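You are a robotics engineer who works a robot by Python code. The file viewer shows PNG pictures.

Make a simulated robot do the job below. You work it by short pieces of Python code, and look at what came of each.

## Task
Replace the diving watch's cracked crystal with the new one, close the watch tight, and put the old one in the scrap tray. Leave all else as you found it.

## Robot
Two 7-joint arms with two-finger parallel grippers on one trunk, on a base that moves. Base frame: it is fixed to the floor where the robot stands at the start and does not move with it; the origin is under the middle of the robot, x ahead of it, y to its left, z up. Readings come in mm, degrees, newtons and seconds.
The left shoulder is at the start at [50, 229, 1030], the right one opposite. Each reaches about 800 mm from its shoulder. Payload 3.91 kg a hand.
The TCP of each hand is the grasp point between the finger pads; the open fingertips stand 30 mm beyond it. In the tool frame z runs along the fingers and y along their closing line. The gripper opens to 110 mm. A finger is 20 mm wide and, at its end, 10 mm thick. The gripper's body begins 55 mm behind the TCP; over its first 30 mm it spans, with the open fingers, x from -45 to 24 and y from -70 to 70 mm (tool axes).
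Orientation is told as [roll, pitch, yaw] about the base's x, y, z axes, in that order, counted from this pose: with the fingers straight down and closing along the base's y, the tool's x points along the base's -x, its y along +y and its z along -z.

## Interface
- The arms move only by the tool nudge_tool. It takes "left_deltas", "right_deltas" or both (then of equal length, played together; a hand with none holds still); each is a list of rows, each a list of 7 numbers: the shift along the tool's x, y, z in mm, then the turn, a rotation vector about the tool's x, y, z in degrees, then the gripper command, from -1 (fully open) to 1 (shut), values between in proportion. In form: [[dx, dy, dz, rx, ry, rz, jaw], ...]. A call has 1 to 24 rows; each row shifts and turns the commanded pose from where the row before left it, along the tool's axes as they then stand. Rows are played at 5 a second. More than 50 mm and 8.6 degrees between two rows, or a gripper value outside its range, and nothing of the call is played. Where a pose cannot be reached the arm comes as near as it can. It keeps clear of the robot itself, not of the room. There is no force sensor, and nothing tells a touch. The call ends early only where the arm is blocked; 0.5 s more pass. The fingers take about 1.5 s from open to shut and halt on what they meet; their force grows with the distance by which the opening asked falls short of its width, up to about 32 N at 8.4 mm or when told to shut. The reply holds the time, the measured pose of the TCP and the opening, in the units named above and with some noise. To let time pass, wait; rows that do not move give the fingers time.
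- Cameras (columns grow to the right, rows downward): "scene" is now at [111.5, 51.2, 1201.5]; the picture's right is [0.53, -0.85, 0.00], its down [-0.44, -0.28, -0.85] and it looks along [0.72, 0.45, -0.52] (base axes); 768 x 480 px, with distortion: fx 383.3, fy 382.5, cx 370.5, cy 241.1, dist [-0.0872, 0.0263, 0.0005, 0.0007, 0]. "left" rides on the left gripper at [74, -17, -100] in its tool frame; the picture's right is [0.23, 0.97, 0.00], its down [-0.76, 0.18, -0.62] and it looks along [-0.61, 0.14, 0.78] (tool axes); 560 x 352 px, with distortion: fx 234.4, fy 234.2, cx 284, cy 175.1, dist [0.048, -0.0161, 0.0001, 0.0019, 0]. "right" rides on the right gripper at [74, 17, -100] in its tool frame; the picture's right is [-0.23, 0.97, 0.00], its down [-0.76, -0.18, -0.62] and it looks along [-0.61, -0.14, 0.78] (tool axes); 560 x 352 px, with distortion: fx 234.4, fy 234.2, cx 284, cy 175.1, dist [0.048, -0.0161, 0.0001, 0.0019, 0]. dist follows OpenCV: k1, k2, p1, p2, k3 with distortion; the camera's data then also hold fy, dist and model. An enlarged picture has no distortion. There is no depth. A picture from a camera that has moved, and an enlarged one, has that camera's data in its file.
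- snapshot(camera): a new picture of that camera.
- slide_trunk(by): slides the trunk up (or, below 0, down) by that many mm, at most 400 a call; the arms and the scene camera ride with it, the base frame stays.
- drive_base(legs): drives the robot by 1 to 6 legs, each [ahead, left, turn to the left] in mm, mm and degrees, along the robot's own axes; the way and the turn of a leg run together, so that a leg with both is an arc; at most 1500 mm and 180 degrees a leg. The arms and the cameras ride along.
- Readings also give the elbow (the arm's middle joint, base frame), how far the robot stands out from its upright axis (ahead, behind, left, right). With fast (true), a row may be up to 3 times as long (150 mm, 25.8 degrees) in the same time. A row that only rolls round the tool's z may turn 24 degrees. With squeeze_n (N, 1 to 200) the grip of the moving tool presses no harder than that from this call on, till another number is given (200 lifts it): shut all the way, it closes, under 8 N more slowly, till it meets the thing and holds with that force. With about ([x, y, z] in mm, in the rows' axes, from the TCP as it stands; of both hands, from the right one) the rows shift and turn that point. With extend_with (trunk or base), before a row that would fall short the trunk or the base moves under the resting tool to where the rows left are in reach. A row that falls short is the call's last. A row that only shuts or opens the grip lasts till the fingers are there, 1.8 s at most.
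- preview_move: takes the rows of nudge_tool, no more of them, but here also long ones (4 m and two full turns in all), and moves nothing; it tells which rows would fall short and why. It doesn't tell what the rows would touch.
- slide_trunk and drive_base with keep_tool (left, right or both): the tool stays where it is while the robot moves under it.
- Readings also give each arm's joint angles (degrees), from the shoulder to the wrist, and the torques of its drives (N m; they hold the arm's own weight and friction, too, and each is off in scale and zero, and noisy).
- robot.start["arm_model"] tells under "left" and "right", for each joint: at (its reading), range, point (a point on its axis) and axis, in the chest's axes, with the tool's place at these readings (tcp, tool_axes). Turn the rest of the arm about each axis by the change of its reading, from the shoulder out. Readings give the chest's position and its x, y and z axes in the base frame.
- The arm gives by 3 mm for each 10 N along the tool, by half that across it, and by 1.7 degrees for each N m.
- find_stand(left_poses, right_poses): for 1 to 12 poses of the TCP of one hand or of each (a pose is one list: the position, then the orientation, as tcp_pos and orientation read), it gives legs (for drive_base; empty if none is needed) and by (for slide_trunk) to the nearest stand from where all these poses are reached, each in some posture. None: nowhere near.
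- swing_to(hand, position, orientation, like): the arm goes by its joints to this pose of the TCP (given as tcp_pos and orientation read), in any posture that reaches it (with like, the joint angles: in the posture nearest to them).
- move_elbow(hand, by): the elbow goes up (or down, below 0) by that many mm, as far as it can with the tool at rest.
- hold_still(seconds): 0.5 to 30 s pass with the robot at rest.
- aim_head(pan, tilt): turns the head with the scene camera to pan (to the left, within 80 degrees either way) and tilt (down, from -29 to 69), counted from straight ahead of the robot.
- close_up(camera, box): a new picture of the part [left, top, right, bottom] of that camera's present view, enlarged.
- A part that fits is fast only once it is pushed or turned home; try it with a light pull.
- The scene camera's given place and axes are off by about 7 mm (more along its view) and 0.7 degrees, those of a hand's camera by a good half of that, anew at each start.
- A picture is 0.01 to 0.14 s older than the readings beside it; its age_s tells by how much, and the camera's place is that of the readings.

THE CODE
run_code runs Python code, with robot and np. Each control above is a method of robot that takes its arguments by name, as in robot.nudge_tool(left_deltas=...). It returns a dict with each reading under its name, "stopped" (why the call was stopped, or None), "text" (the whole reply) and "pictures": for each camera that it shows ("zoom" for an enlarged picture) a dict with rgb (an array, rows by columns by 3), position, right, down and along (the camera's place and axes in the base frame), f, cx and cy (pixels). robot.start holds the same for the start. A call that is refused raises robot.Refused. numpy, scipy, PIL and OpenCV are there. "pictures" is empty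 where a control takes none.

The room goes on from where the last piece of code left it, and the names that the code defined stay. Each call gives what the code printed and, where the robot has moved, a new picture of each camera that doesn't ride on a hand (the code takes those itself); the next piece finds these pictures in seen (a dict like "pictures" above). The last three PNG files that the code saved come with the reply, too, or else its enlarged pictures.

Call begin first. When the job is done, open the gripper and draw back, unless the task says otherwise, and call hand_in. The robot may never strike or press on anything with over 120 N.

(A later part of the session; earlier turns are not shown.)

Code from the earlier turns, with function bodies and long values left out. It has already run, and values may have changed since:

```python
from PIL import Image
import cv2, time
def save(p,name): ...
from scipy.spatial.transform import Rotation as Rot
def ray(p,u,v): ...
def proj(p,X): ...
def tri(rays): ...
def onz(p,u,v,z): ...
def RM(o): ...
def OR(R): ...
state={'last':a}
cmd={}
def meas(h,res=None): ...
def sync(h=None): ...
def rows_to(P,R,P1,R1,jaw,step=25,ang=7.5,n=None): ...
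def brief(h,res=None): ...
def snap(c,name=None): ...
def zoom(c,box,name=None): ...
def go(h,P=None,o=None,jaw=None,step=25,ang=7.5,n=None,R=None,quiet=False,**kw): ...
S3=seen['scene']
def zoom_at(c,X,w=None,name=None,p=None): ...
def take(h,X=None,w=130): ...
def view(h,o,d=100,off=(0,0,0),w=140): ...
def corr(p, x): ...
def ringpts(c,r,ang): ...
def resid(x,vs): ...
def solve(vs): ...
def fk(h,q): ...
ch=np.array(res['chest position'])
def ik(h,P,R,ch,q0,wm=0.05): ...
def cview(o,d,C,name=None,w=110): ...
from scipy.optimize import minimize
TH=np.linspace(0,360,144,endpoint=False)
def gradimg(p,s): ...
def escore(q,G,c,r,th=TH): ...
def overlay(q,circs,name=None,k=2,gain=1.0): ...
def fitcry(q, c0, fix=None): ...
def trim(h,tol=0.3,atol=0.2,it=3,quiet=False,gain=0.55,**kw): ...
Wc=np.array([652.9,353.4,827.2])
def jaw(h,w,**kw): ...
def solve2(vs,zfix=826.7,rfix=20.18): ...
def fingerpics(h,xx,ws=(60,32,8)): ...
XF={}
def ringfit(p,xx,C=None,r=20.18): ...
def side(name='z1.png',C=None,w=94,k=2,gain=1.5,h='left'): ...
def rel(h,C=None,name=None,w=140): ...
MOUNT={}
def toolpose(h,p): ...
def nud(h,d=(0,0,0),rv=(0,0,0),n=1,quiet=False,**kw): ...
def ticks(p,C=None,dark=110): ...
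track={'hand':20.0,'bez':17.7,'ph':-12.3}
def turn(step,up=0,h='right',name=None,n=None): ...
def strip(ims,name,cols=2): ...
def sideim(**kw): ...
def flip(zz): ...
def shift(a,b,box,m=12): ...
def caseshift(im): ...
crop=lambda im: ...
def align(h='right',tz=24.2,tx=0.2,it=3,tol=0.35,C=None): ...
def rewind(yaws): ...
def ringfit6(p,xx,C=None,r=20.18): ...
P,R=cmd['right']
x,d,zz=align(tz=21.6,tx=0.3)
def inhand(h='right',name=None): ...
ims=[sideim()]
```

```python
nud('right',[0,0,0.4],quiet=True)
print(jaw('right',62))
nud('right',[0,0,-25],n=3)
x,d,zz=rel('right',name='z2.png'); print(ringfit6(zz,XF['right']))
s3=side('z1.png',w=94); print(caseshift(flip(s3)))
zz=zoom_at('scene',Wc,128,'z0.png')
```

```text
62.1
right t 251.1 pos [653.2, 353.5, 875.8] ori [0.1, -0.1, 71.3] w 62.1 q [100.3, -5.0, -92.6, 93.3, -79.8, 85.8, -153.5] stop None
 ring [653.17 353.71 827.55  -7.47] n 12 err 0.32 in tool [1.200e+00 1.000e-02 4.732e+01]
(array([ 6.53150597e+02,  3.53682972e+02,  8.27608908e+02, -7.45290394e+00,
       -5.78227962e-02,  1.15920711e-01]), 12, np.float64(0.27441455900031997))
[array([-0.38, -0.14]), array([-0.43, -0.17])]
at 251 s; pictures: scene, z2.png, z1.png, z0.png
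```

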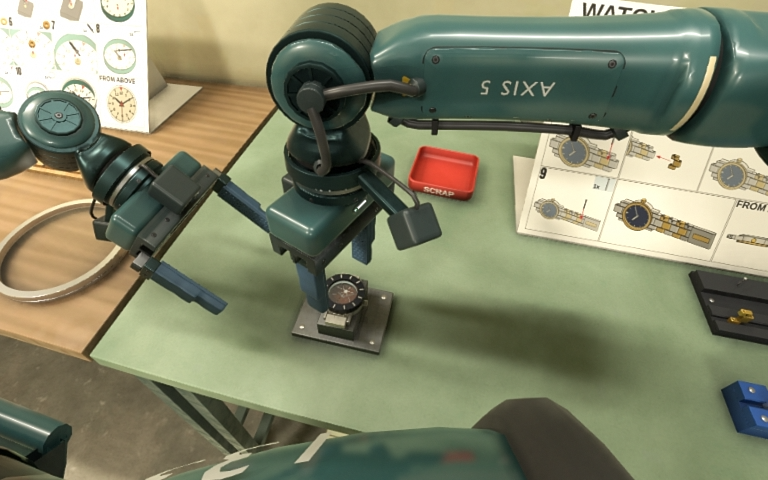

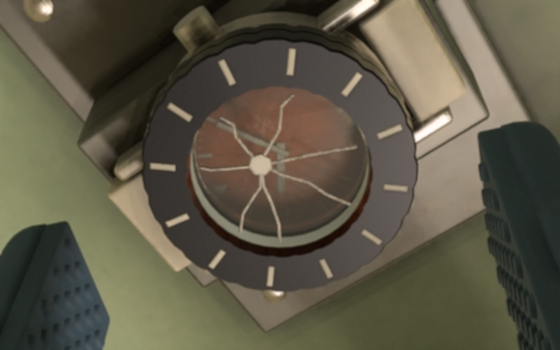

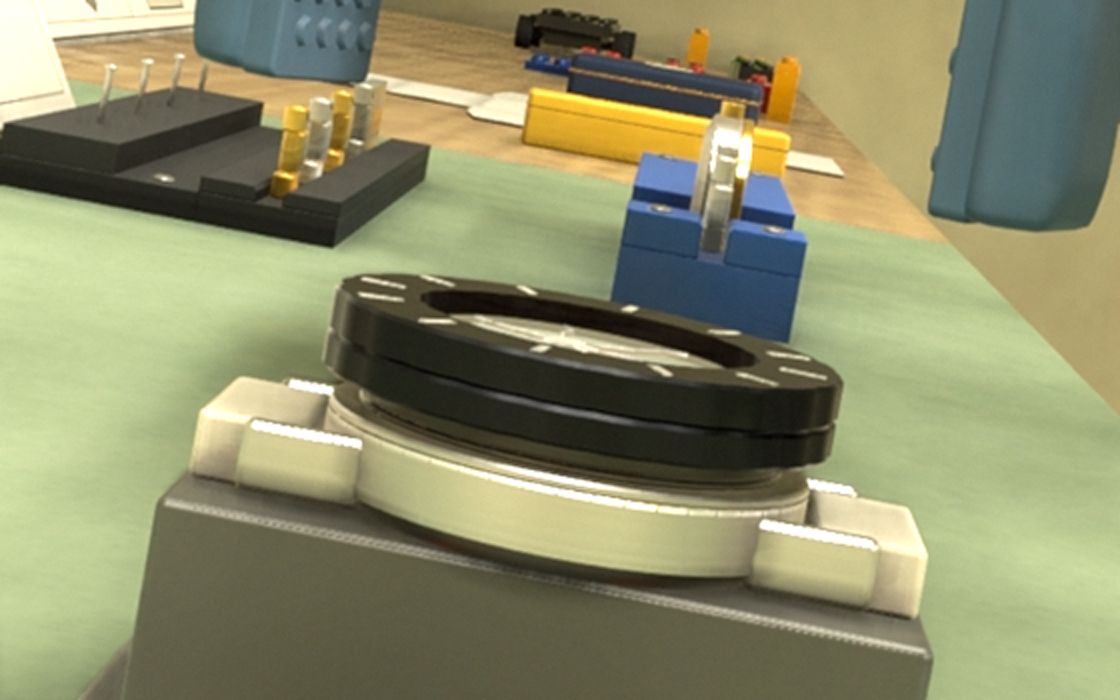

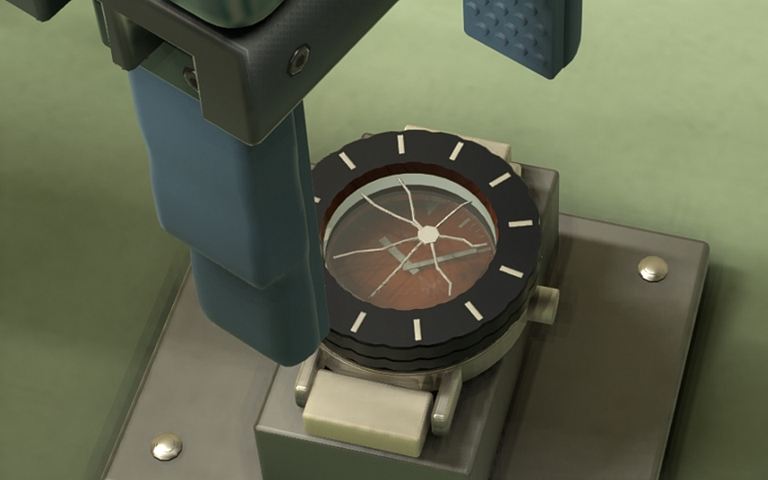

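```python
P,R=cmd['right']
go('right',P-[0,0,10],[0,0,-100],ang=8.4)
x,d,zz=rel('right'); nud('right',[d[0]-0.2,d[1],0],quiet=True)
x,d,zz=align(tz=23.2,tx=0.3)
ims=[sideim()]
print(jaw('right',0,squeeze_n=15)); inhand()
track['bez']=1162.5; track['hand']=track['bez']-2.4
for i in range(2):
    turn(7); ims.append(sideim()); print('   case',caseshift(ims[-1]))
strip(ims,'z1.png')
```

```text
DEVIATION [-0.8 -2.4 -2. ] 0.2
right t 255.7 pos [653.1, 351.7, 865.1] ori [-0.1, 0.1, -99.8] w 62.1 q [111.7, -7.2, -105.1, 93.5, -68.4, 72.0, 14.4] stop None
 ring [652.73 352.15 826.09  -7.34] n 12 err 0.35 in tool [-0.22 -0.32 35.76]
DEVIATION [-0.5 -2.  -2. ] 0.3
 ring [652.34 352.14 826.7   -7.38] n 12 err 0.28 in tool [-0.12 -0.15 35.69]
 ring [651.52 352.72 826.21  -7.38] n 12 err 0.29 in tool [ 0.73 -0.33 23.93]
 ring [651.76 352.47 826.52  -7.4 ] n 12 err 0.38 in tool [ 0.39 -0.14 23.51]
47.1
  inhand [ 0.31  0.03 22.92] tilt [ 0.02 -0.35] ph -7.35 n 12 e 0.75 w 47.1
hand 1167 bez 1162.8 lag 6.7 tool [ 0.26 -0.04 22.99] z 826.5 pos [652.3, 353.5, 853.0] w 47.1 T [8.62, 2.48, 4.88, -1.53, -0.23, 0.02, -0.27] q7 8.3
   case [array([-0.56, -0.17]), array([-0.5, -0.2])]
hand 1174 bez 1162.9 lag 13.6 tool [ 0.27  0.   22.99] z 826.3 pos [652.3, 353.5, 853.1] w 46.6 T [8.64, 2.33, 5.32, -1.63, -0.3, -0.05, -0.27] q7 1.6
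   case [array([-0.52, -0.18]), array([-0.48, -0.2 ])]
at 260 s; pictures: scene, z1.png
```

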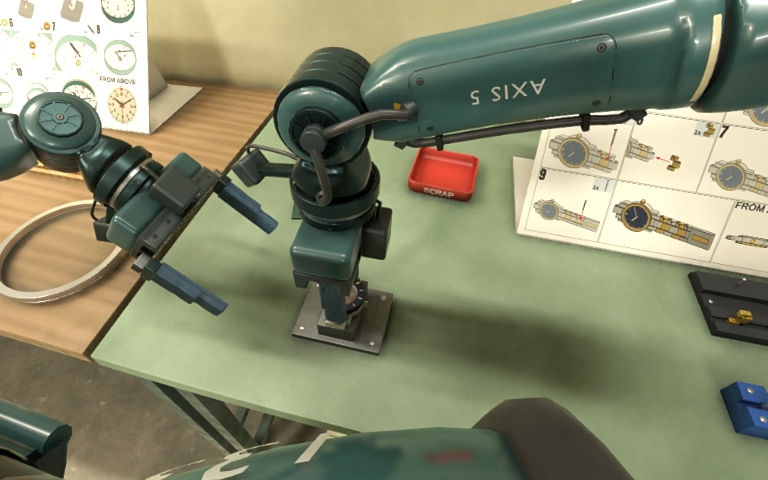

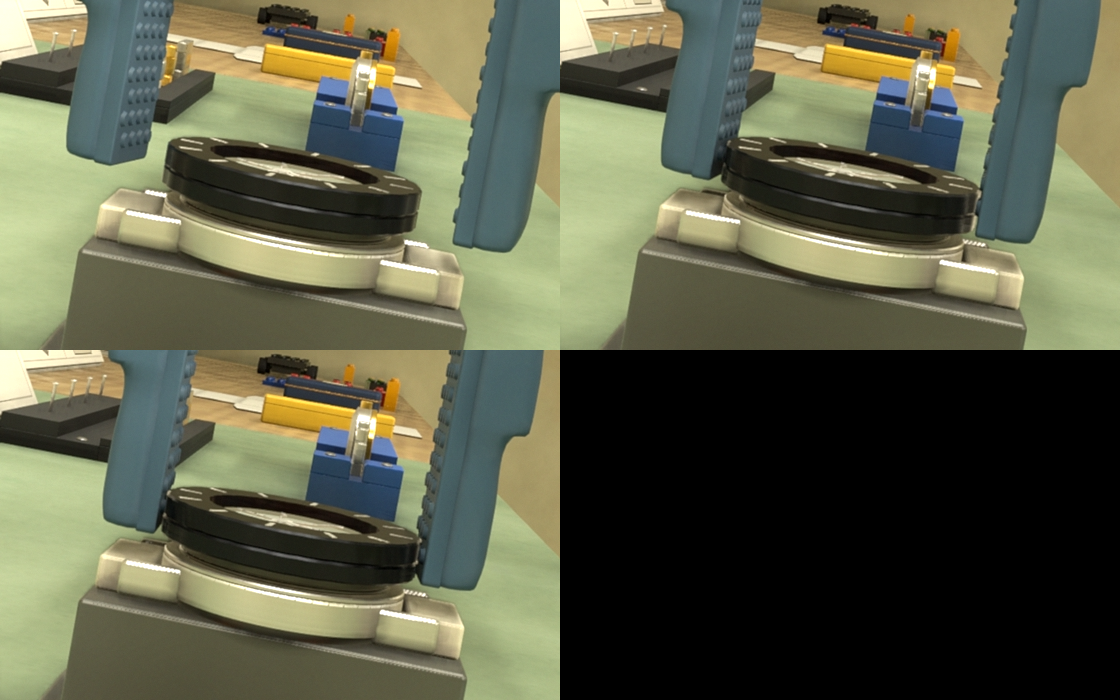

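```python
ims=[]
for i in range(4):
    turn(-7); ims.append(sideim()); print('   case',caseshift(ims[-1]))
strip(ims,'z1.png')
```

```text
hand 1167 bez 1156.3 lag 13.2 tool [ 0.25 -0.   23.02] z 826.9 pos [652.4, 353.5, 853.0] w 46.7 T [9.28, 1.42, 4.96, -1.95, -0.04, -0.09, 0.0] q7 8.0
   case [array([-0.84, -0.35]), array([-0.94, -0.17])]
hand 1160 bez 1149.2 lag 13.3 tool [ 0.23  0.   23.05] z 826.2 pos [652.3, 353.8, 853.0] w 46.7 T [8.72, 1.36, 5.51, -2.09, -0.01, -0.39, -0.08] q7 14.8
   case [array([-0.63, -0.27]), array([-0.62, -0.09])]
hand 1153 bez 1142.1 lag 13.4 tool [ 1.400e-01 -1.000e-02  2.324e+01] z 827.1 pos [652.3, 353.7, 853.0] w 46.7 T [8.69, 1.55, 4.78, -1.87, 0.08, -0.17, 0.03] q7 21.3
   case [array([-0.75, -0.29]), array([-0.8 , -0.12])]
hand 1146 bez 1135.2 lag 13.3 tool [ 1.200e-01 -1.000e-02  2.328e+01] z 825.4 pos [652.3, 353.6, 853.0] w 46.7 T [8.82, 1.97, 4.85, -1.71, 0.09, -0.25, 0.03] q7 28.0
   case [array([-0.79, -0.31]), array([-0.72, -0.06])]
at 262 s; pictures: scene, z1.png
```

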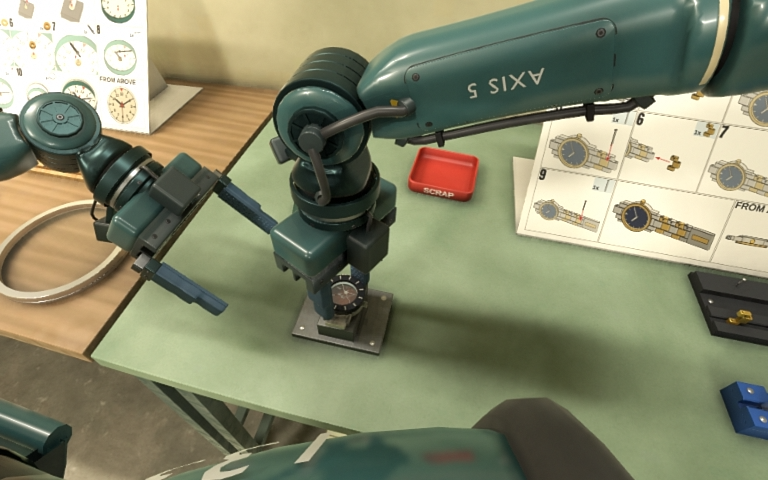

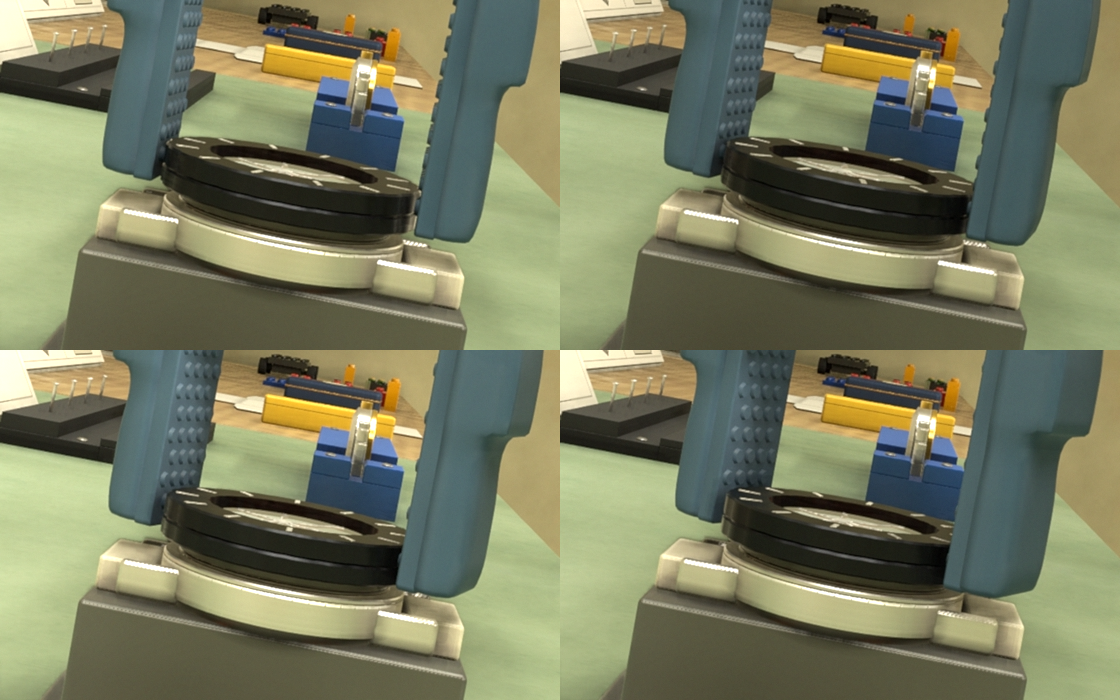

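```python
for i in range(5):
    turn(-26,up=-0.05)
print(caseshift(sideim()))
print(jaw('right',60))
x,d,zz=align(tz=22.3,tx=0.3)
ims=[sideim()]
print(jaw('right',0,squeeze_n=15)); inhand()
track['hand']=track['bez']-2.4
nud('right',[0,0,-1.0],quiet=True); print(caseshift(sideim()))
for i in range(5):
    turn(20,up=0.08); ims.append(sideim()); print('   case',caseshift(ims[-1]))
strip(ims,'z1.png')
```

```text
hand 1120 bez 1109.2 lag 13.3 tool [ 0.14 -0.   23.18] z 825.4 pos [652.2, 353.9, 853.0] w 46.7 T [8.97, 2.16, 4.49, -2.14, -0.03, -0.27, 0.02] q7 52.8
hand 1094 bez 1083.3 lag 13.2 tool [ 2.300e-01 -1.000e-02  2.292e+01] z 826.0 pos [652.1, 353.6, 853.0] w 46.7 T [9.24, 2.99, 4.45, -2.76, -0.04, -0.1, 0.02] q7 77.2
hand 1068 bez 1057.2 lag 13.3 tool [2.200e-01 2.000e-02 2.301e+01] z 826.6 pos [652.0, 354.0, 852.9] w 46.7 T [8.76, 2.7, 4.65, -2.99, 0.13, -0.42, 0.1] q7 100.6
hand 1042 bez 1031.1 lag 13.4 tool [ 0.11 -0.   23.14] z 825.7 pos [651.8, 354.0, 852.8] w 46.7 T [8.58, 3.85, 4.42, -4.03, 0.03, -0.47, 0.15] q7 123.7
hand 1016 bez 1005.3 lag 13.2 tool [ 0.73  0.03 22.08] z 827.7 pos [651.9, 353.6, 852.8] w 46.7 T [8.45, 4.16, 3.24, -3.49, -0.11, -0.28, 0.1] q7 145.7
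[array([-0.37, -0.15]), array([-0.53, -0.14])]
60.2
 ring [651.22 354.19 827.15 -14.52] n 10 err 0.43 in tool [ 0.45  0.2  22.72]
 ring [651.2  354.22 827.11 -14.51] n 12 err 0.53 in tool [ 0.4   0.16 22.74]
 ring [651.13 354.24 827.13 -14.51] n 12 err 0.48 in tool [ 0.39  0.09 22.71]
 ring [652.55 352.64 826.18 -14.63] n 12 err 0.5 in tool [ 0.41  0.03 21.78]
46.5
  inhand [2.500e-01 2.000e-02 2.185e+01] tilt [ 0.12 -0.29] ph -14.62 n 8 e 1.04 w 46.5
[array([-0.4 , -1.07]), array([-0.04, -1.63])]
DEVIATION [ 0.4  0.3 -2.8] 0.5
hand 1023 bez 1025.4 lag -0.1 tool [2.300e-01 1.000e-02 2.187e+01] z 826.9 pos [653.2, 353.6, 850.6] w 46.4 T [8.0, 4.59, 3.89, -3.21, -0.14, 0.04, -0.05] q7 128.8
   case [array([-1.09,  0.27]), array([-0.07, -1.36])]
hand 1043 bez 1045.5 lag -0.2 tool [ 0.3  -0.   21.79] z 827.3 pos [652.3, 352.6, 852.0] w 46.4 T [8.21, 4.3, 4.06, -2.75, -0.32, -0.14, -0.05] q7 111.2
   case [array([-0.87,  1.47]), array([-0.22, -0.7 ])]
hand 1063 bez 1065.5 lag -0.2 tool [ 2.500e-01 -2.000e-02  2.191e+01] z 827.2 pos [652.5, 352.7, 852.1] w 46.4 T [8.37, 3.69, 4.36, -2.51, -0.25, 0.08, -0.05] q7 93.2
   case [array([-0.07, -0.73]), array([-0.41, -0.88])]
hand 1083 bez 1085.7 lag -0.4 tool [ 0.23 -0.03 21.89] z 827.7 pos [651.9, 352.7, 852.2] w 46.4 T [8.33, 3.54, 4.73, -2.63, -0.16, -0.05, -0.07] q7 75.0
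   case [array([ 0.04, -0.89]), array([ 0.17, -0.92])]
hand 1103 bez 1105.6 lag -0.3 tool [ 0.12 -0.03 22.13] z 826.2 pos [651.9, 352.8, 852.5] w 46.4 T [8.27, 3.07, 4.94, -2.31, -0.3, -0.04, -0.11] q7 56.4
   case [array([ 0.24, -0.99]), array([-1.78,  0.07])]
at 276 s; pictures: scene, z1.png
```

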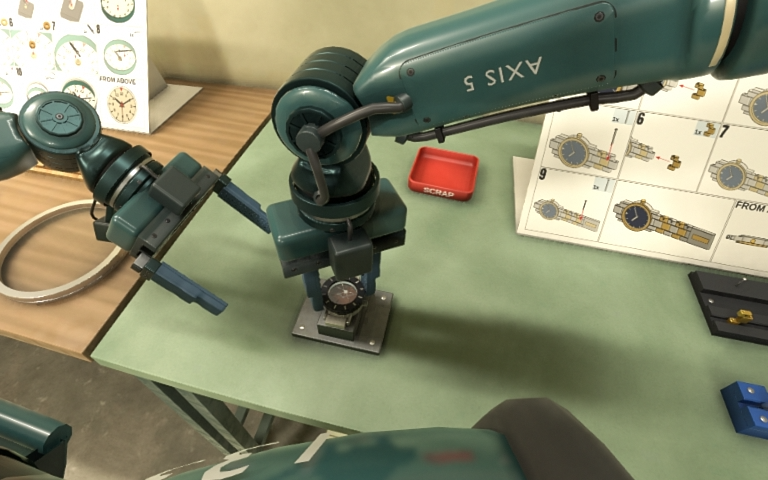

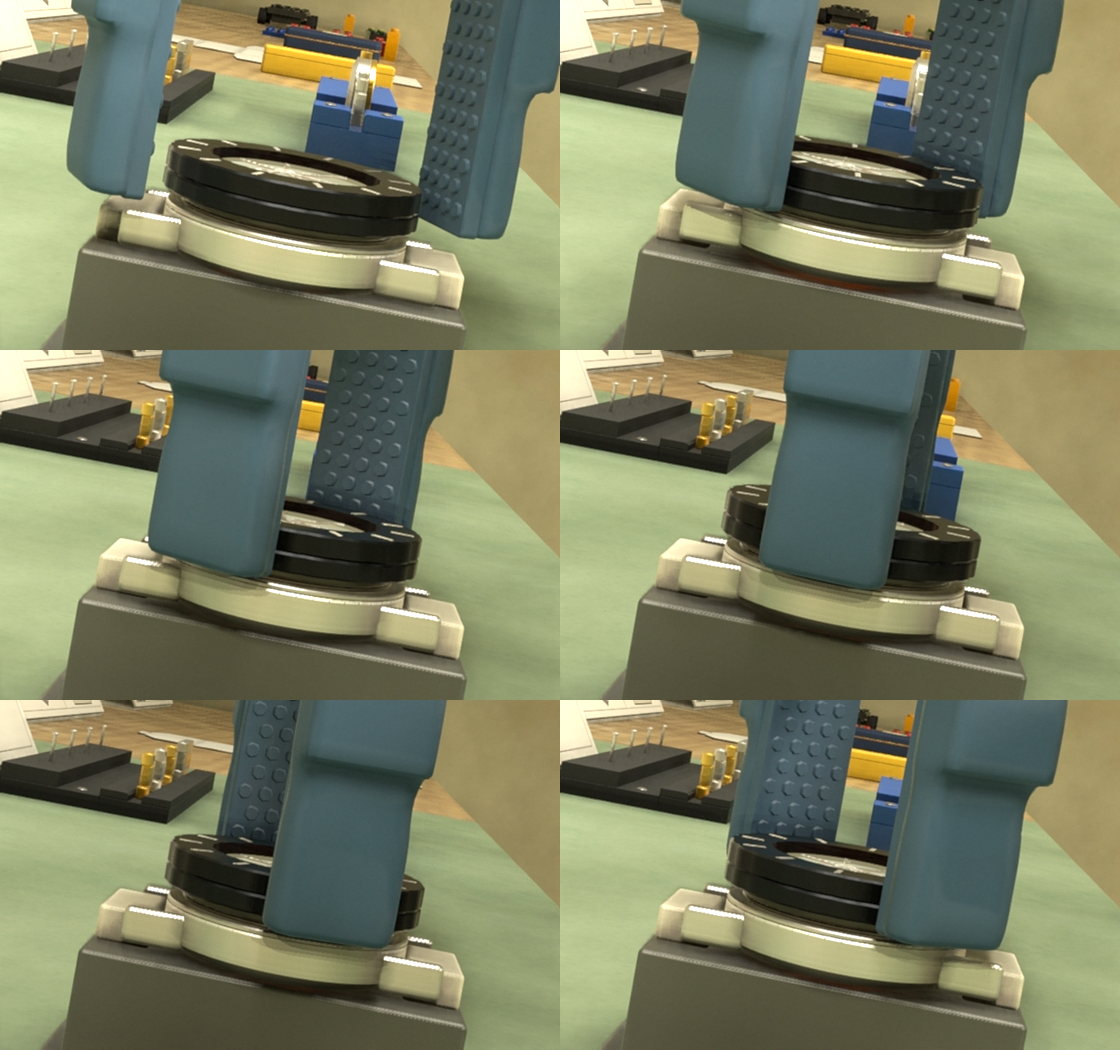

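```python
ims=[]
for i in range(6):
    turn(14,up=0.03); ims.append(sideim()); print('   case',caseshift(ims[-1]))
    if track['hand']+2.4-track['bez']>5: break
strip(ims,'z1.png')
```

```text
hand 1117 bez 1119.5 lag -0.2 tool [ 9.000e-02 -2.000e-02  2.222e+01] z 827.0 pos [652.1, 352.8, 852.5] w 46.4 T [8.97, 3.13, 5.27, -2.34, -0.26, -0.07, -0.08] q7 43.4
   case [array([ 0.03, -1.  ]), array([-0.66,  0.71])]
hand 1131 bez 1133.4 lag -0.1 tool [ 0.1  -0.03 22.22] z 828.0 pos [652.1, 352.6, 851.8] w 46.4 T [9.0, 2.21, 5.46, -2.49, 0.02, 0.02, 0.01] q7 30.1
   case [array([ 0.17, -0.45]), array([-0.5 ,  0.37])]
hand 1145 bez 1147.4 lag -0.1 tool [ 0.14 -0.03 22.16] z 827.6 pos [651.8, 352.6, 852.4] w 46.4 T [8.59, 2.83, 5.26, -1.88, -0.24, 0.0, -0.09] q7 16.9
   case [array([ 0.15, -0.9 ]), array([ 0.02, -0.9 ])]
hand 1159 bez 1161.5 lag -0.2 tool [ 2.4e-01 -2.0e-02  2.2e+01] z 827.3 pos [651.1, 352.9, 852.4] w 46.4 T [9.0, 2.01, 5.3, -2.19, -0.03, -0.08, 0.04] q7 3.3
   case [array([-0.22, -0.15]), array([-0.04, -0.07])]
hand 1173 bez 1175.4 lag -0.1 tool [ 0.17 -0.04 22.12] z 827.5 pos [651.1, 353.0, 852.2] w 46.4 T [8.41, 2.04, 5.4, -1.55, -0.13, 0.01, -0.03] q7 -10.2
   case [array([ 0.03, -0.12]), array([-0.1 , -0.07])]
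DEVIATION [-2.  -0.4 -1.8] 0.6
hand 1187 bez 1189.4 lag -0.1 tool [ 1.90e-01 -1.00e-02  2.21e+01] z 826.8 pos [650.8, 352.9, 852.1] w 46.4 T [8.78, 1.46, 5.66, -1.7, -0.02, -0.04, 0.08] q7 -23.8
   case [array([-0.11, -0.  ]), array([ 0.09, -0.03])]
at 281 s; pictures: scene, z1.png
```

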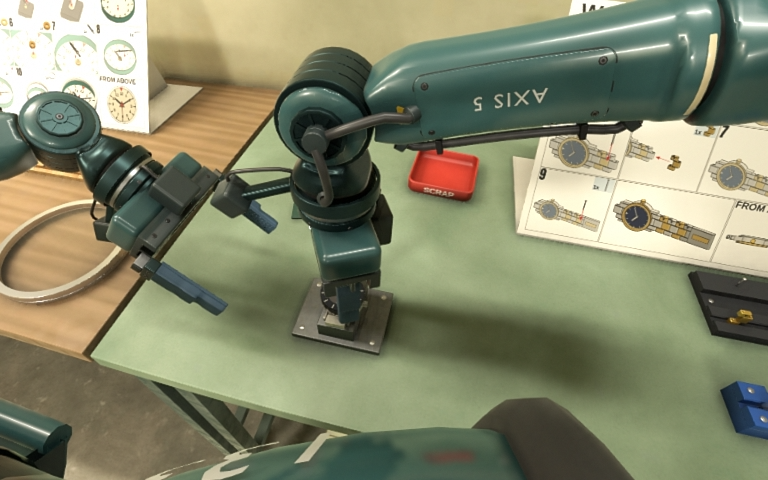

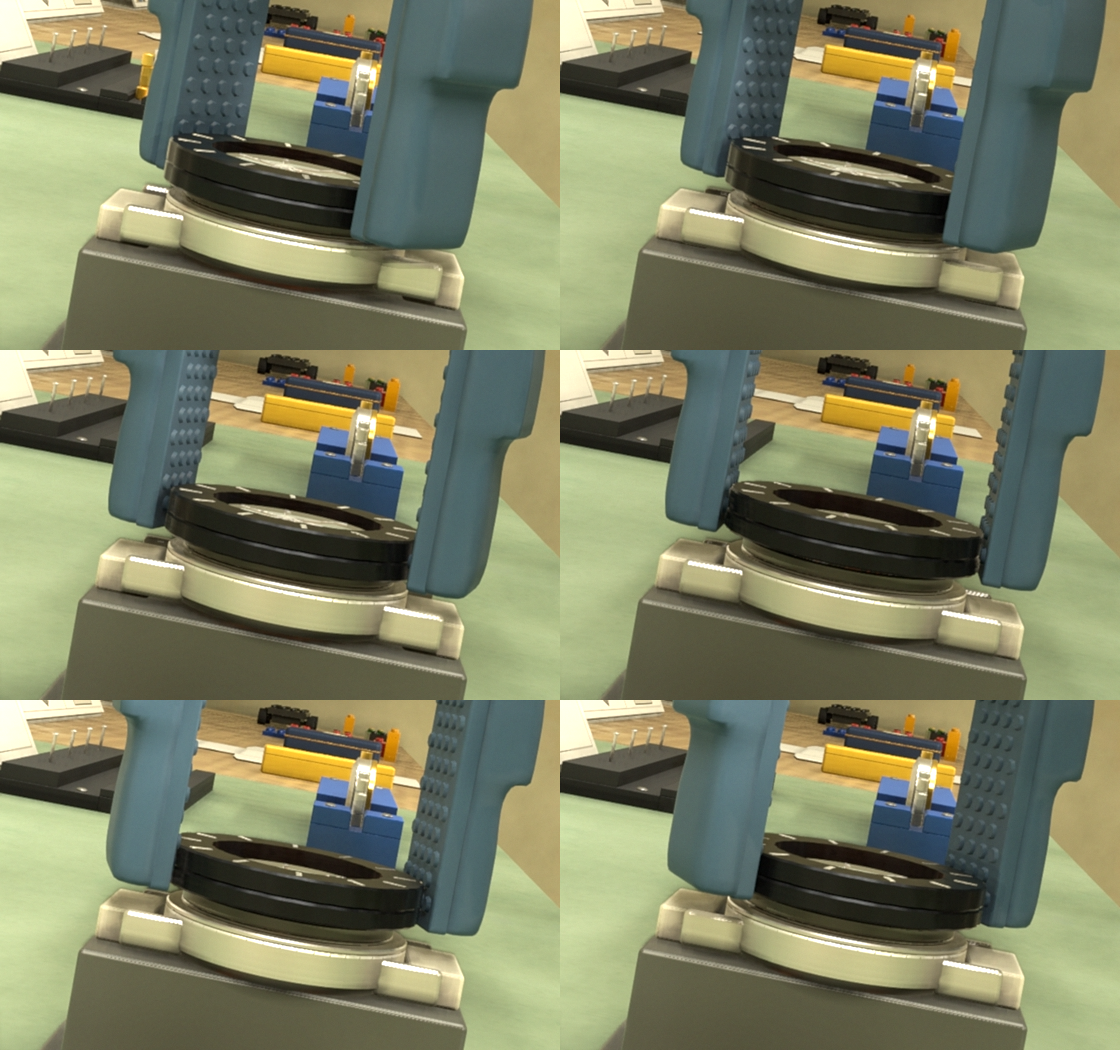

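```python
FREE=(cmd['right'][0].copy(),cmd['right'][1].copy()); print(FREE[0],OR(FREE[1]))
def inhand(h='right',name=None):
    P,R=meas(h); C=P+R@[0,0,22]
    p=snap(h); q=corr(p,XF[h]); u,v=proj(q,C)[0]; w=140; hh=w*352/560
    zz=zoom(h,[u-w/2,v-hh/2,u+w/2,v+hh/2],name)
    try: x,n,e=ringfit6(zz,XF[h],C)
    except Exception as ex: print('no ring',state['last'][h+'_width']); return None,None,None
    P,R=toolpose(h,zz)
    nrm=R.T@Rot.from_rotvec(np.radians([x[4],x[5],0])).as_matrix()[:,2]
    d=R.T@(x[:3]-P)
    print('  inhand',d.round(2),'tilt',np.degrees(nrm[:2]).round(2),'ph',x[3].round(2),'n',n,'e',round(e,2),'w',state['last'][h+'_width'])
    return d,nrm,x
np.set_printoptions(suppress=True)
ims=[]
for i in range(6):
    nud('right',[0,0,-2],quiet=True); d,nrm,x=inhand(); ims.append(sideim())
    if d is None or d[2]>23.2 or np.degrees(np.abs(nrm[:2]).max())>2.5: break
    if i==0 and caseshift(ims[-1])[0][1]<-1.2: print('case up'); break
strip(ims,'z1.png')
```

```text
[652.76474518 353.30273802 853.92158808] [  0.   0. -60.]
DEVIATION [-1.   0.8 -2.8] 0.6
  inhand [ 0.28 -0.   21.93] tilt [ 0.07 -0.36] ph -10.59 n 12 e 0.56 w 46.4
DEVIATION [-1.4 -0.7 -2.8] 0.6
  inhand [ 0.27  0.01 21.95] tilt [ 0.08 -0.31] ph -10.6 n 12 e 0.72 w 46.4
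  inhand [ 0.3  0.  21.9] tilt [ 0.03 -0.32] ph -10.62 n 12 e 0.43 w 46.4
DEVIATION [-1.2  0.9 -2.3] 0.6
  inhand [ 0.28  0.02 21.93] tilt [ 0.05 -0.33] ph -10.6 n 12 e 0.52 w 46.4
  inhand [ 0.29  0.01 21.93] tilt [ 0.05 -0.32] ph -10.63 n 12 e 0.41 w 46.4
DEVIATION [ 0.6 -0.4 -2.6] 0.6
  inhand [ 0.27 -0.01 21.93] tilt [ 0.03 -0.31] ph -10.73 n 12 e 0.42 w 46.4
at 284 s; pictures: scene, z1.png
```

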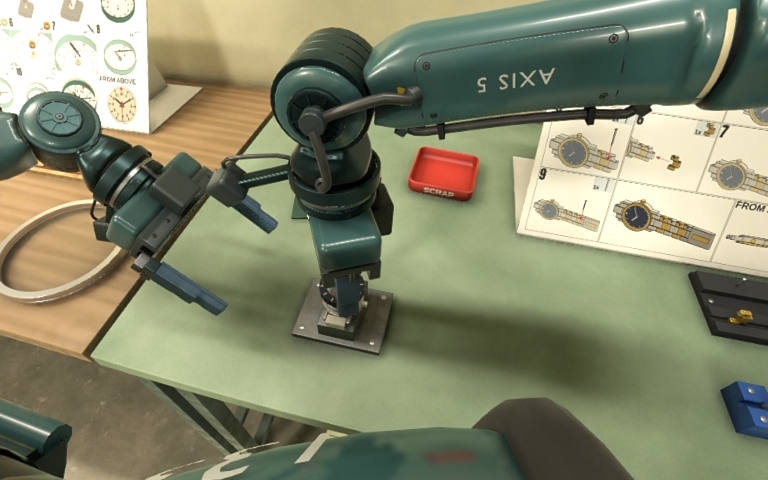

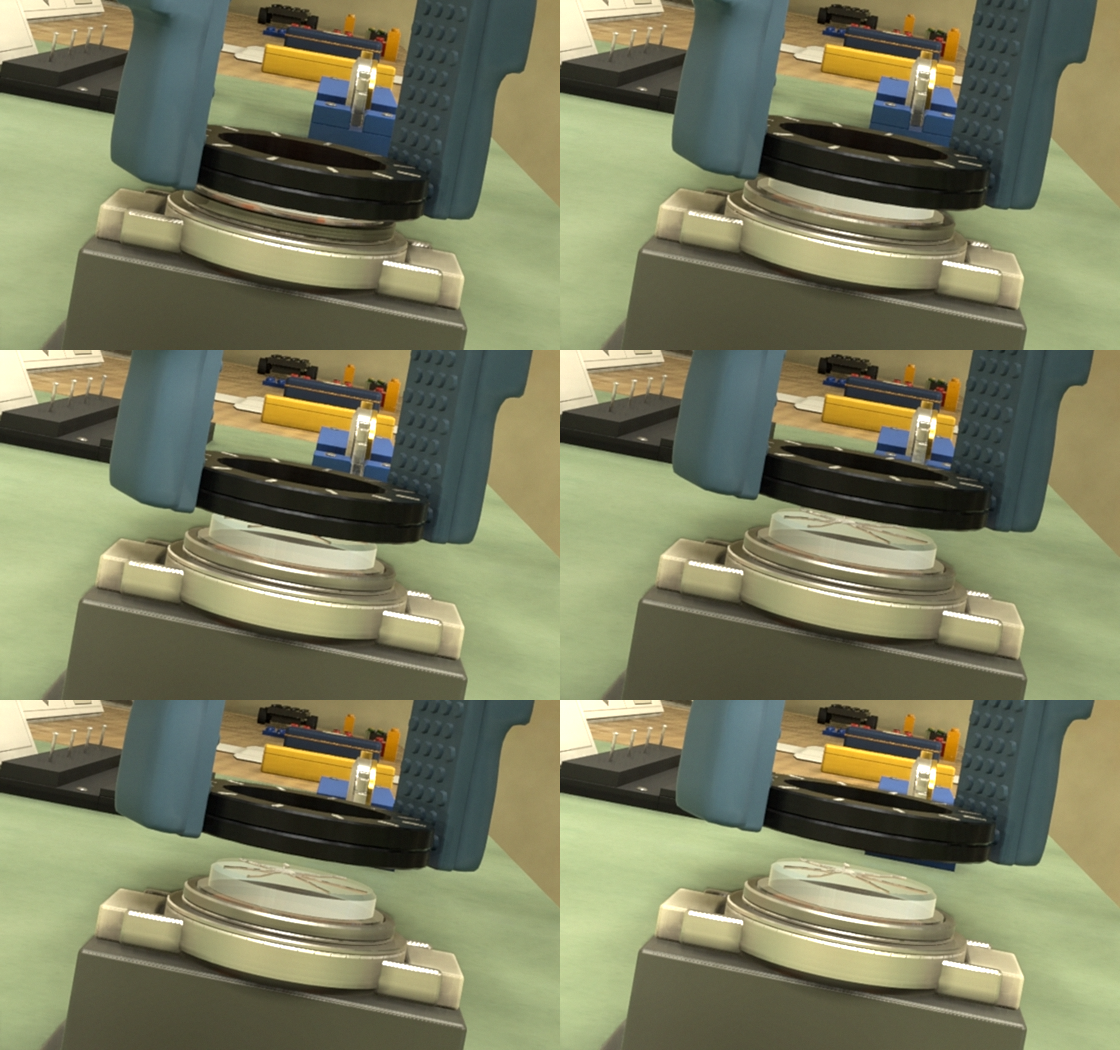

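```python
print(onz(S3,724,386,805).round(),onz(S3,735,436,790).round(),onz(S3,690,272,795).round(),onz(S3,518,234,783).round(),onz(S3,513,157,783).round())
nud('right',[0,0,-12],n=4); inhand()
P,R=cmd['right']
go('right',[653,225,878],R=R,step=10); inhand()
s_open=side('z1.png',w=94)
go('right',[653,225,878],[0,0,30],ang=6); inhand()
for o in ([0,-65,90],[0,-60,80]):
    q,e,mg,el=ik('right',np.array([653,215,872.]),RM(o),ch,np.array(state['last']['right_joint angles'])); print(q.round(),e,mg,el.round())
```

```text
[657. -54. 805.] [614. -60. 790.] [820. -69. 795.] [841. 152. 783.] [1030.  162.  783.]
DEVIATION [-0.7 -0.9 -2.4] 0.6
right t 285.5 pos [652.1, 352.4, 875.5] ori [0.2, 0.2, -59.5] w 46.4 q [109.5, -5.9, -100.8, 93.9, -71.1, 76.3, -24.5] stop None
  inhand [ 0.25  0.01 21.97] tilt [ 0.05 -0.33] ph -10.63 n 12 e 0.58 w 46.4
DEVIATION [ 2.  -0.3 -2.1] 0.6
right t 288.6 pos [655.0, 224.7, 875.9] ori [0.2, 0.2, -59.5] w 46.4 q [112.0, 17.7, -104.0, 116.0, -73.9, 74.8, -26.6] stop None
  inhand [ 0.05 -0.08 22.36] tilt [ 0.42 -0.24] ph -10.58 n 12 e 2.78 w 46.4
right t 292.1 pos [653.1, 224.7, 875.9] ori [0.2, -0.3, 30.4] w 46.4 q [105.3, 18.8, -97.8, 116.1, -78.4, 81.0, -114.6] stop None
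  inhand [ 0.13 -0.04 22.16] tilt [ 0.25 -0.43] ph -10.57 n 12 e 1.65 w 46.4
[ 116.   44. -138.  130. -143.  -13. -136.] 0.0021488391948249496 9.260939756330714 [ 587. -198. 1120.]
[ 110.   49. -127.  136. -131.    7. -144.] 0.0016827018329677271 7.8126071092904965 [ 579. -216. 1092.]
at 292 s; pictures: scene, z1.png
```

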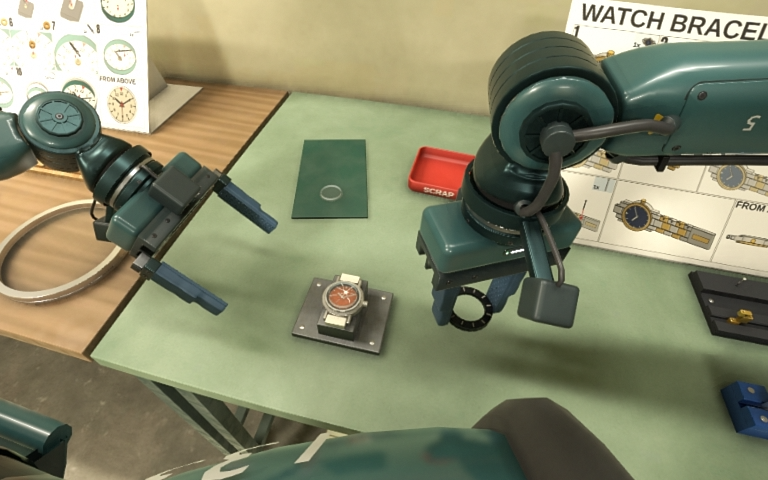

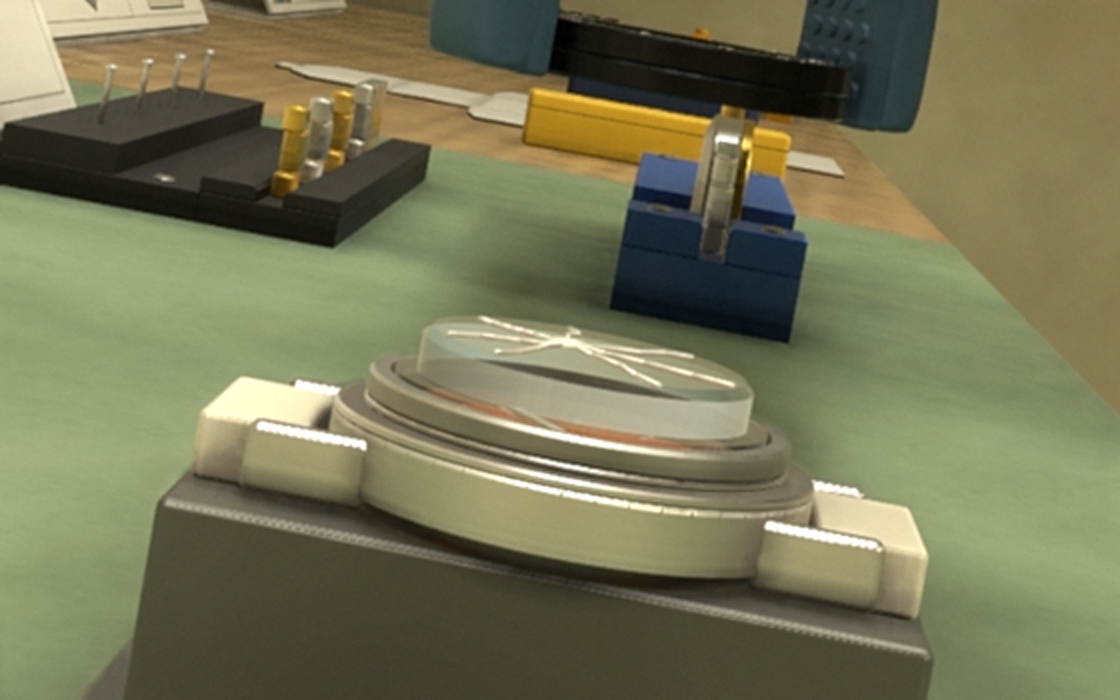

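```python
qn=np.array(state['last']['right_joint angles'])
def obspose(cam,o,h='right'):
    R=RM(o); return np.array(cam,float)-R@MOUNT[h][0],R
def vis(cam,o,X,h='right'):
    P,R=obspose(cam,o,h); Rc=R@MOUNT[h][1]; c=Rc.T@(np.array(X)-cam); return (np.array([284,175])+234*c[:2]/c[2]).round(),c[2].round()
for cam in ([680,130,858],[720,140,858]):
  for o in ([0,-45,60],[0,-45,75],[0,-45,90],[0,-40,110],[0,-45,125]):
    P,R=obspose(cam,o); q,e,mg,el=ik('right',P,R,ch,qn)
    print(cam,o,P.round(),q.round(),round(e,1),round(mg),el.round(),vis(np.array(cam),o,[653,353,824]),vis(np.array(cam),o,[845,438,790]))
```

```text
[680, 130, 858] [0, -45, 60] [757. 229. 839.] [ 100.   37. -112.  120. -120.   33. -140.] 0.0 24 [ 627. -166. 1065.] (array([507., 118.]), np.float64(162.0)) (array([321., 152.]), np.float64(350.0))
[680, 130, 858] [0, -45, 75] [729. 246. 839.] [ 112.   31. -126.  119.  -98.   16. -162.] 0.0 10 [ 631. -138. 1121.] (array([413., 142.]), np.float64(197.0)) (array([261., 162.]), np.float64(354.0))
[680, 130, 858] [0, -45, 90] [697. 254. 839.] [ 127.   15. -145.  118. -139.  -12. -120.] 0.0 2 [ 623.  -65. 1199.] (array([344., 158.]), np.float64(220.0)) (array([198., 170.]), np.float64(334.0))
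[680, 130, 858] [0, -40, 110] [654. 251. 828.] [ 129.    9. -147.  117. -156.  -24. -116.] 0.0 0 [ 620.  -31. 1212.] (array([266., 192.]), np.float64(226.0)) (array([ 94., 194.]), np.float64(276.0))
[680, 130, 858] [0, -45, 125] [623. 242. 839.] [ 129.   10. -147.  116. -160.  -36. -124.] 0.0 0 [ 621.  -38. 1209.] (array([199., 180.]), np.float64(214.0)) (array([-44., 179.]), np.float64(207.0))
[720, 140, 858] [0, -45, 60] [797. 239. 839.] [ 104.   32. -117.  110. -110.   26. -146.] 0.0 26 [ 639. -141. 1086.] (array([606.,  89.]), np.float64(130.0)) (array([342., 144.]), np.float64(318.0))
[720, 140, 858] [0, -45, 75] [769. 256. 839.] [ 108.   29. -122.  111.  -90.   18. -172.] 5.8 0 [ 641. -128. 1106.] (array([475., 126.]), np.float64(173.0)) (array([282., 155.]), np.float64(329.0))
[720, 140, 858] [0, -45, 90] [737. 264. 839.] [ 125.   11. -146.  108. -144.  -19. -113.] 0.0 1 [ 630.  -44. 1194.] (array([391., 147.]), np.float64(204.0)) (array([221., 164.]), np.float64(319.0))
[720, 140, 858] [0, -40, 110] [694. 261. 828.] [ 127.    7. -147.  107. -160.  -30. -111.] 0.0 0 [ 630.  -21. 1201.] (array([309., 185.]), np.float64(224.0)) (array([128., 189.]), np.float64(274.0))
[720, 140, 858] [0, -45, 125] [663. 252. 839.] [ 126.    8. -147.  107. -161.  -42. -122.] 0.0 0 [ 631.  -26. 1198.] (array([245., 174.]), np.float64(223.0)) (array([ 13., 173.]), np.float64(216.0))
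at 292 s; pictures: none, as the robot has not moved
```

```python
P,R=obspose([670,135,858],[0,-45,64]); print(P)
go('right',P+[0,0,30],R=R,step=12,ang=5); go('right',P,R=R,step=10)
go('left',[653,450,910],[0,-20,-90])
go('left',[653,353,885],[0,0,-90])
snap('right','r.png')
Oc=np.array([652.6,353.4,825.8])
sr=side('z1.png',C=Oc,h='right',w=110)
def topview(h,C,name=None,w=100):
    time.sleep(.25)
    p=snap(h); q=corr(p,XF[h]); u,v=proj(q,C)[0]; hh=w*352/560
    l=min(max(u-w/2,0),560-w); t=min(max(v-hh/2,0),352-hh)
    return zoom(h,[l,t,l+w,t+hh],name)
to1=topview('left',Oc,None,110)
Image.fromarray(cv2.resize(np.clip(to1['rgb']*1.4,0,255).astype(np.uint8),None,fx=2,fy=2,interpolation=cv2.INTER_CUBIC)).save('z2.png')
```

```text
[739.83902019 239.44796507 839.21719262]
DEVIATION [ 1.8 -1.  -2.6] 0.6
right t 294.9 pos [741.6, 238.4, 866.6] ori [-0.2, -45.4, 64.5] w 46.4 q [91.5, 39.7, -97.8, 122.0, -112.3, 41.4, -152.0] stop None
DEVIATION [ 1.7 -0.9 -4.5] 0.5
right t 295.9 pos [741.5, 238.5, 834.7] ori [-0.1, -45.3, 64.4] w 46.4 q [87.3, 39.3, -99.4, 120.9, -118.0, 39.6, -150.9] stop None
left t 297.1 pos [652.1, 449.6, 911.0] ori [0.0, -19.8, -90.5] w 109.8 q [102.0, 73.1, -90.3, 130.4, 110.8, -79.5, -33.3] stop None
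left t 298.6 pos [652.0, 352.2, 885.7] ori [0.0, -0.1, -90.3] w 109.8 q [104.9, 40.2, -96.3, 127.4, 101.2, -85.8, -4.4] stop None
at 299 s; pictures: scene, r.png, z1.png, z2.png
```

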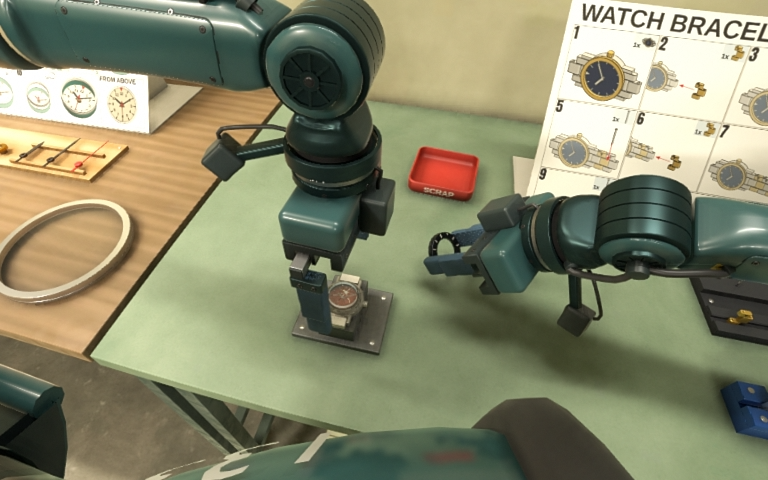

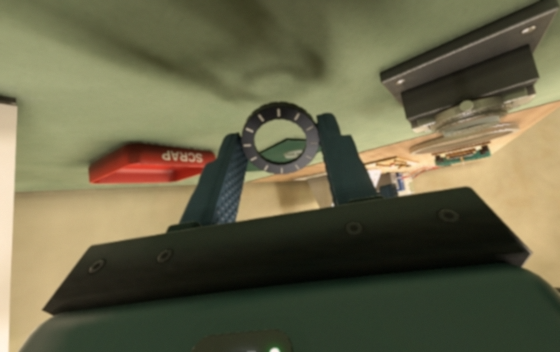

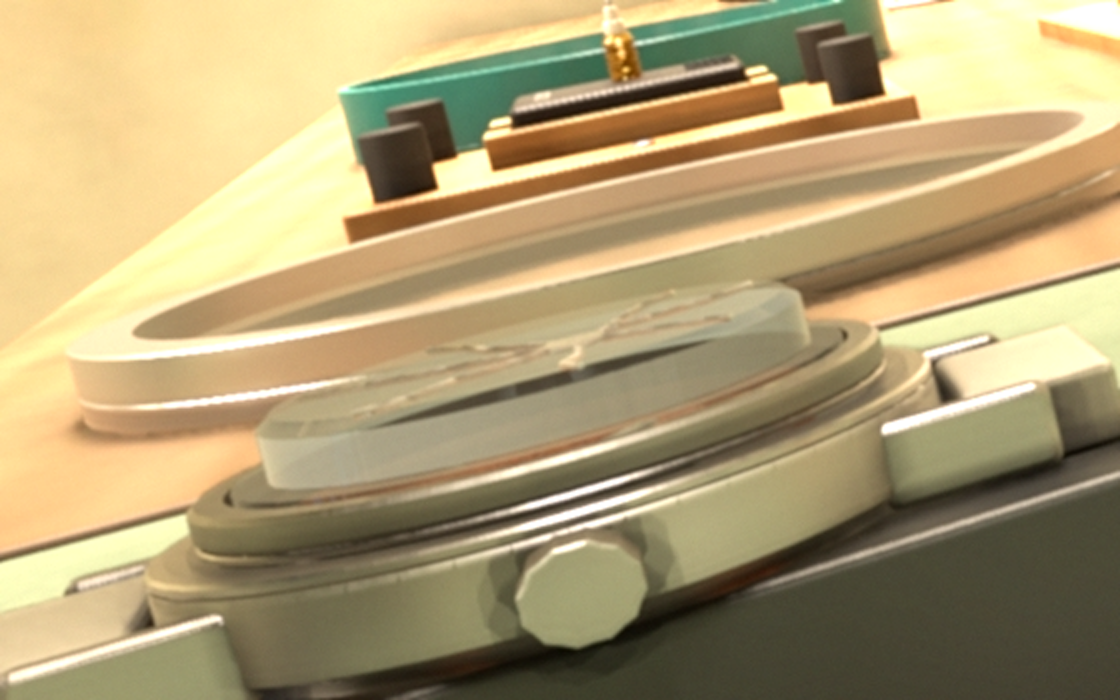

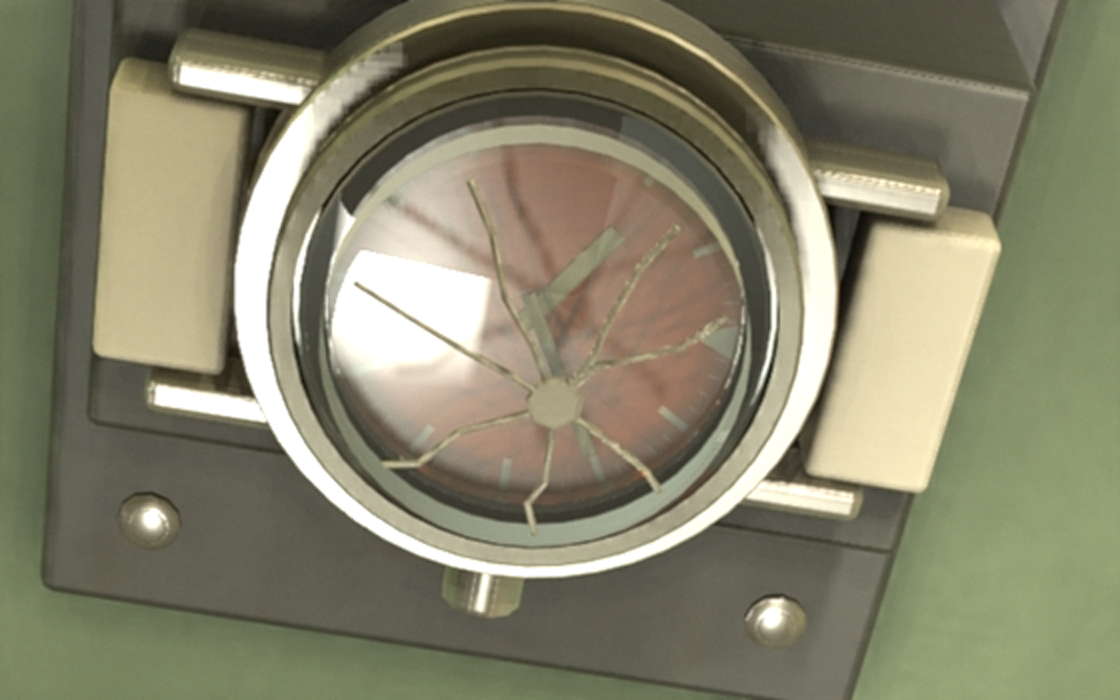

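```python
def fitmodel(q,x0,circ,free=None,scales=(3,1.5,1),th=TH,step=0.15):
    x=np.array(x0,float); free=list(range(len(x))) if free is None else free
    for s in scales:
        G=gradimg(q,s)
        def f(y):
            z=x.copy(); z[free]=y
            return -sum(escore(q,G,c,r,th) for c,r in circ(z))
        y=x[free]; r=minimize(f,y,method='Nelder-Mead',options=dict(initial_simplex=np.vstack([y,y+np.eye(len(y))*step*s]),xatol=.005,fatol=1e-4)); x[free]=r.x
    return x,-r.fun
q=corr(to1,XF['left']); c0=onz(q,536/2,342/2,825.8); print(c0)
xc,s=fitmodel(q,[c0[0],c0[1],825.8,15.3,3.5],lambda x:[(x[:3],x[3]),(x[:3]-[0,0,x[4]],x[3])],[0,1,3,4],scales=(1.5,1)); print(xc.round(2),s)
G=gradimg(q,1)
outs=[]
for r0 in (17.9,19.5):
    xn,s=fitmodel(q,[xc[0],xc[1],822.3,r0],lambda x:[(x[:3],x[3])],[0,1,3],scales=(1.5,1)); print(xn.round(2),s); outs.append((xn[:3],xn[3]))
P,R=toolpose('left',to1); print('in tool',R.T@(xc[:3]-P))
overlay(q,[(xc[:3],xc[3]),(xc[:3]-[0,0,xc[4]],xc[3])]+outs,'z1.png',k=2,gain=1.3);
```

```text
[650.77691357 353.43603619 825.8       ]
[650.49 353.97 825.8   15.26   1.8 ] 8.972894072684268
[650.46 354.5  822.3   17.58] 3.6910848514320116
[650.55 354.   822.3   19.44] 4.132351369141667
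in tool [ 2.20871756 -0.4516749  58.91890495]
at 299 s; pictures: z1.png
```

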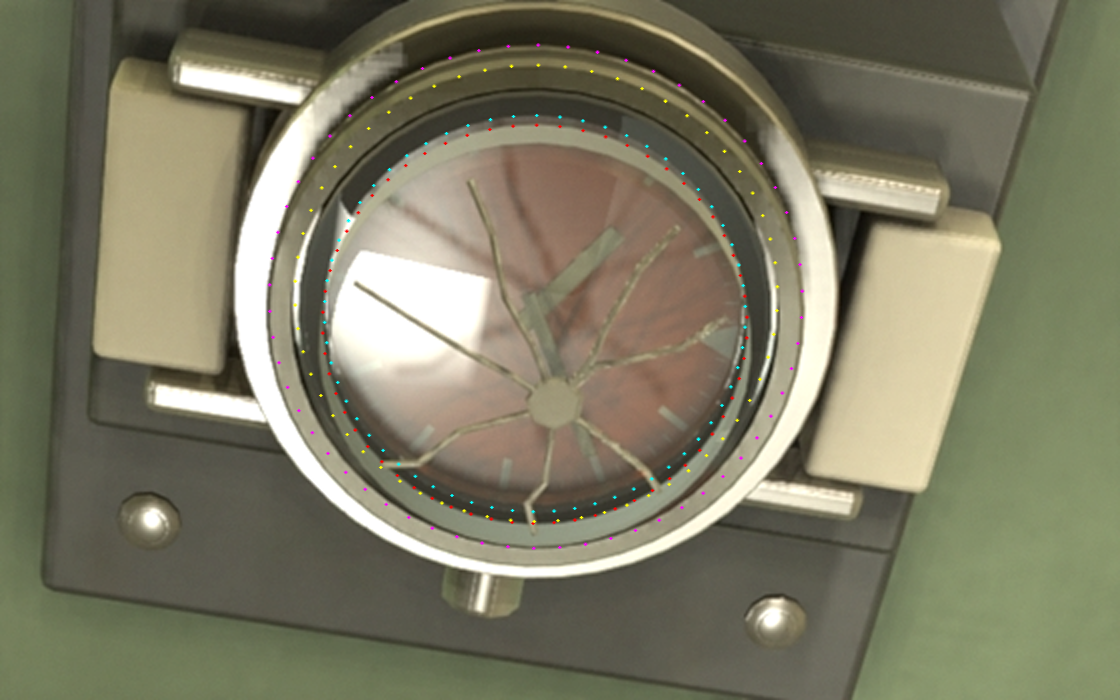

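```python
def circ_from_px(q,pts,z):
    X=np.array([onz(q,(u-.5)/2,(v-.5)/2,z)[:2] for u,v in pts]); s=np.linalg.lstsq(np.c_[2*X,np.ones(len(X))],(X**2).sum(1),rcond=None)[0]
    return s[:2],np.sqrt(s[2]+s[:2]@s[:2])
c,r=circ_from_px(q,[(536,143),(536,547),(323,345),(748,345)],825.8); print(c,r)
xc,s=fitmodel(q,[c[0],c[1],825.8,15.25,3.55],lambda x:[(x[:3],x[3]),(x[:3]-[0,0,x[4]],x[3])],[0,1,3,4],scales=(1,),step=.08); print(xc.round(2),s)
outs=[]
for pts in ([(536,89),(302,330),(771,320),(350,470)],[(536,66),(269,325),(803,325),(536,566)]):
    c,r=circ_from_px(q,pts,822.2); print(c,r)
    xn,s=fitmodel(q,[c[0],c[1],822.2,r],lambda x:[(x[:3],x[3])],[0,1,3],scales=(0.8,),step=.05); print(xn.round(2),s); outs.append((xn[:3],xn[3]))
P,R=toolpose('left',to1); print('in tool',R.T@(xc[:3]-P))
overlay(q,[(xc[:3],xc[3]),(xc[:3]-[0,0,xc[4]],xc[3])]+outs,'z1.png',k=2,gain=1.3);
```

```text
[650.94519834 352.34685505] 15.522891312164314
[650.83 352.44 825.8   15.61   3.4 ] 9.405469062568375
[650.76063572 352.50360214] 17.60268720133623
[650.57 352.53 822.2   17.74] 5.189054389890139
[650.93220993 352.46589925] 19.575509208545235
[650.82 352.41 822.2   19.65] 6.0356001735801215
in tool [ 0.6822478  -0.10543107 58.92185784]
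at 299 s; pictures: z1.png
```

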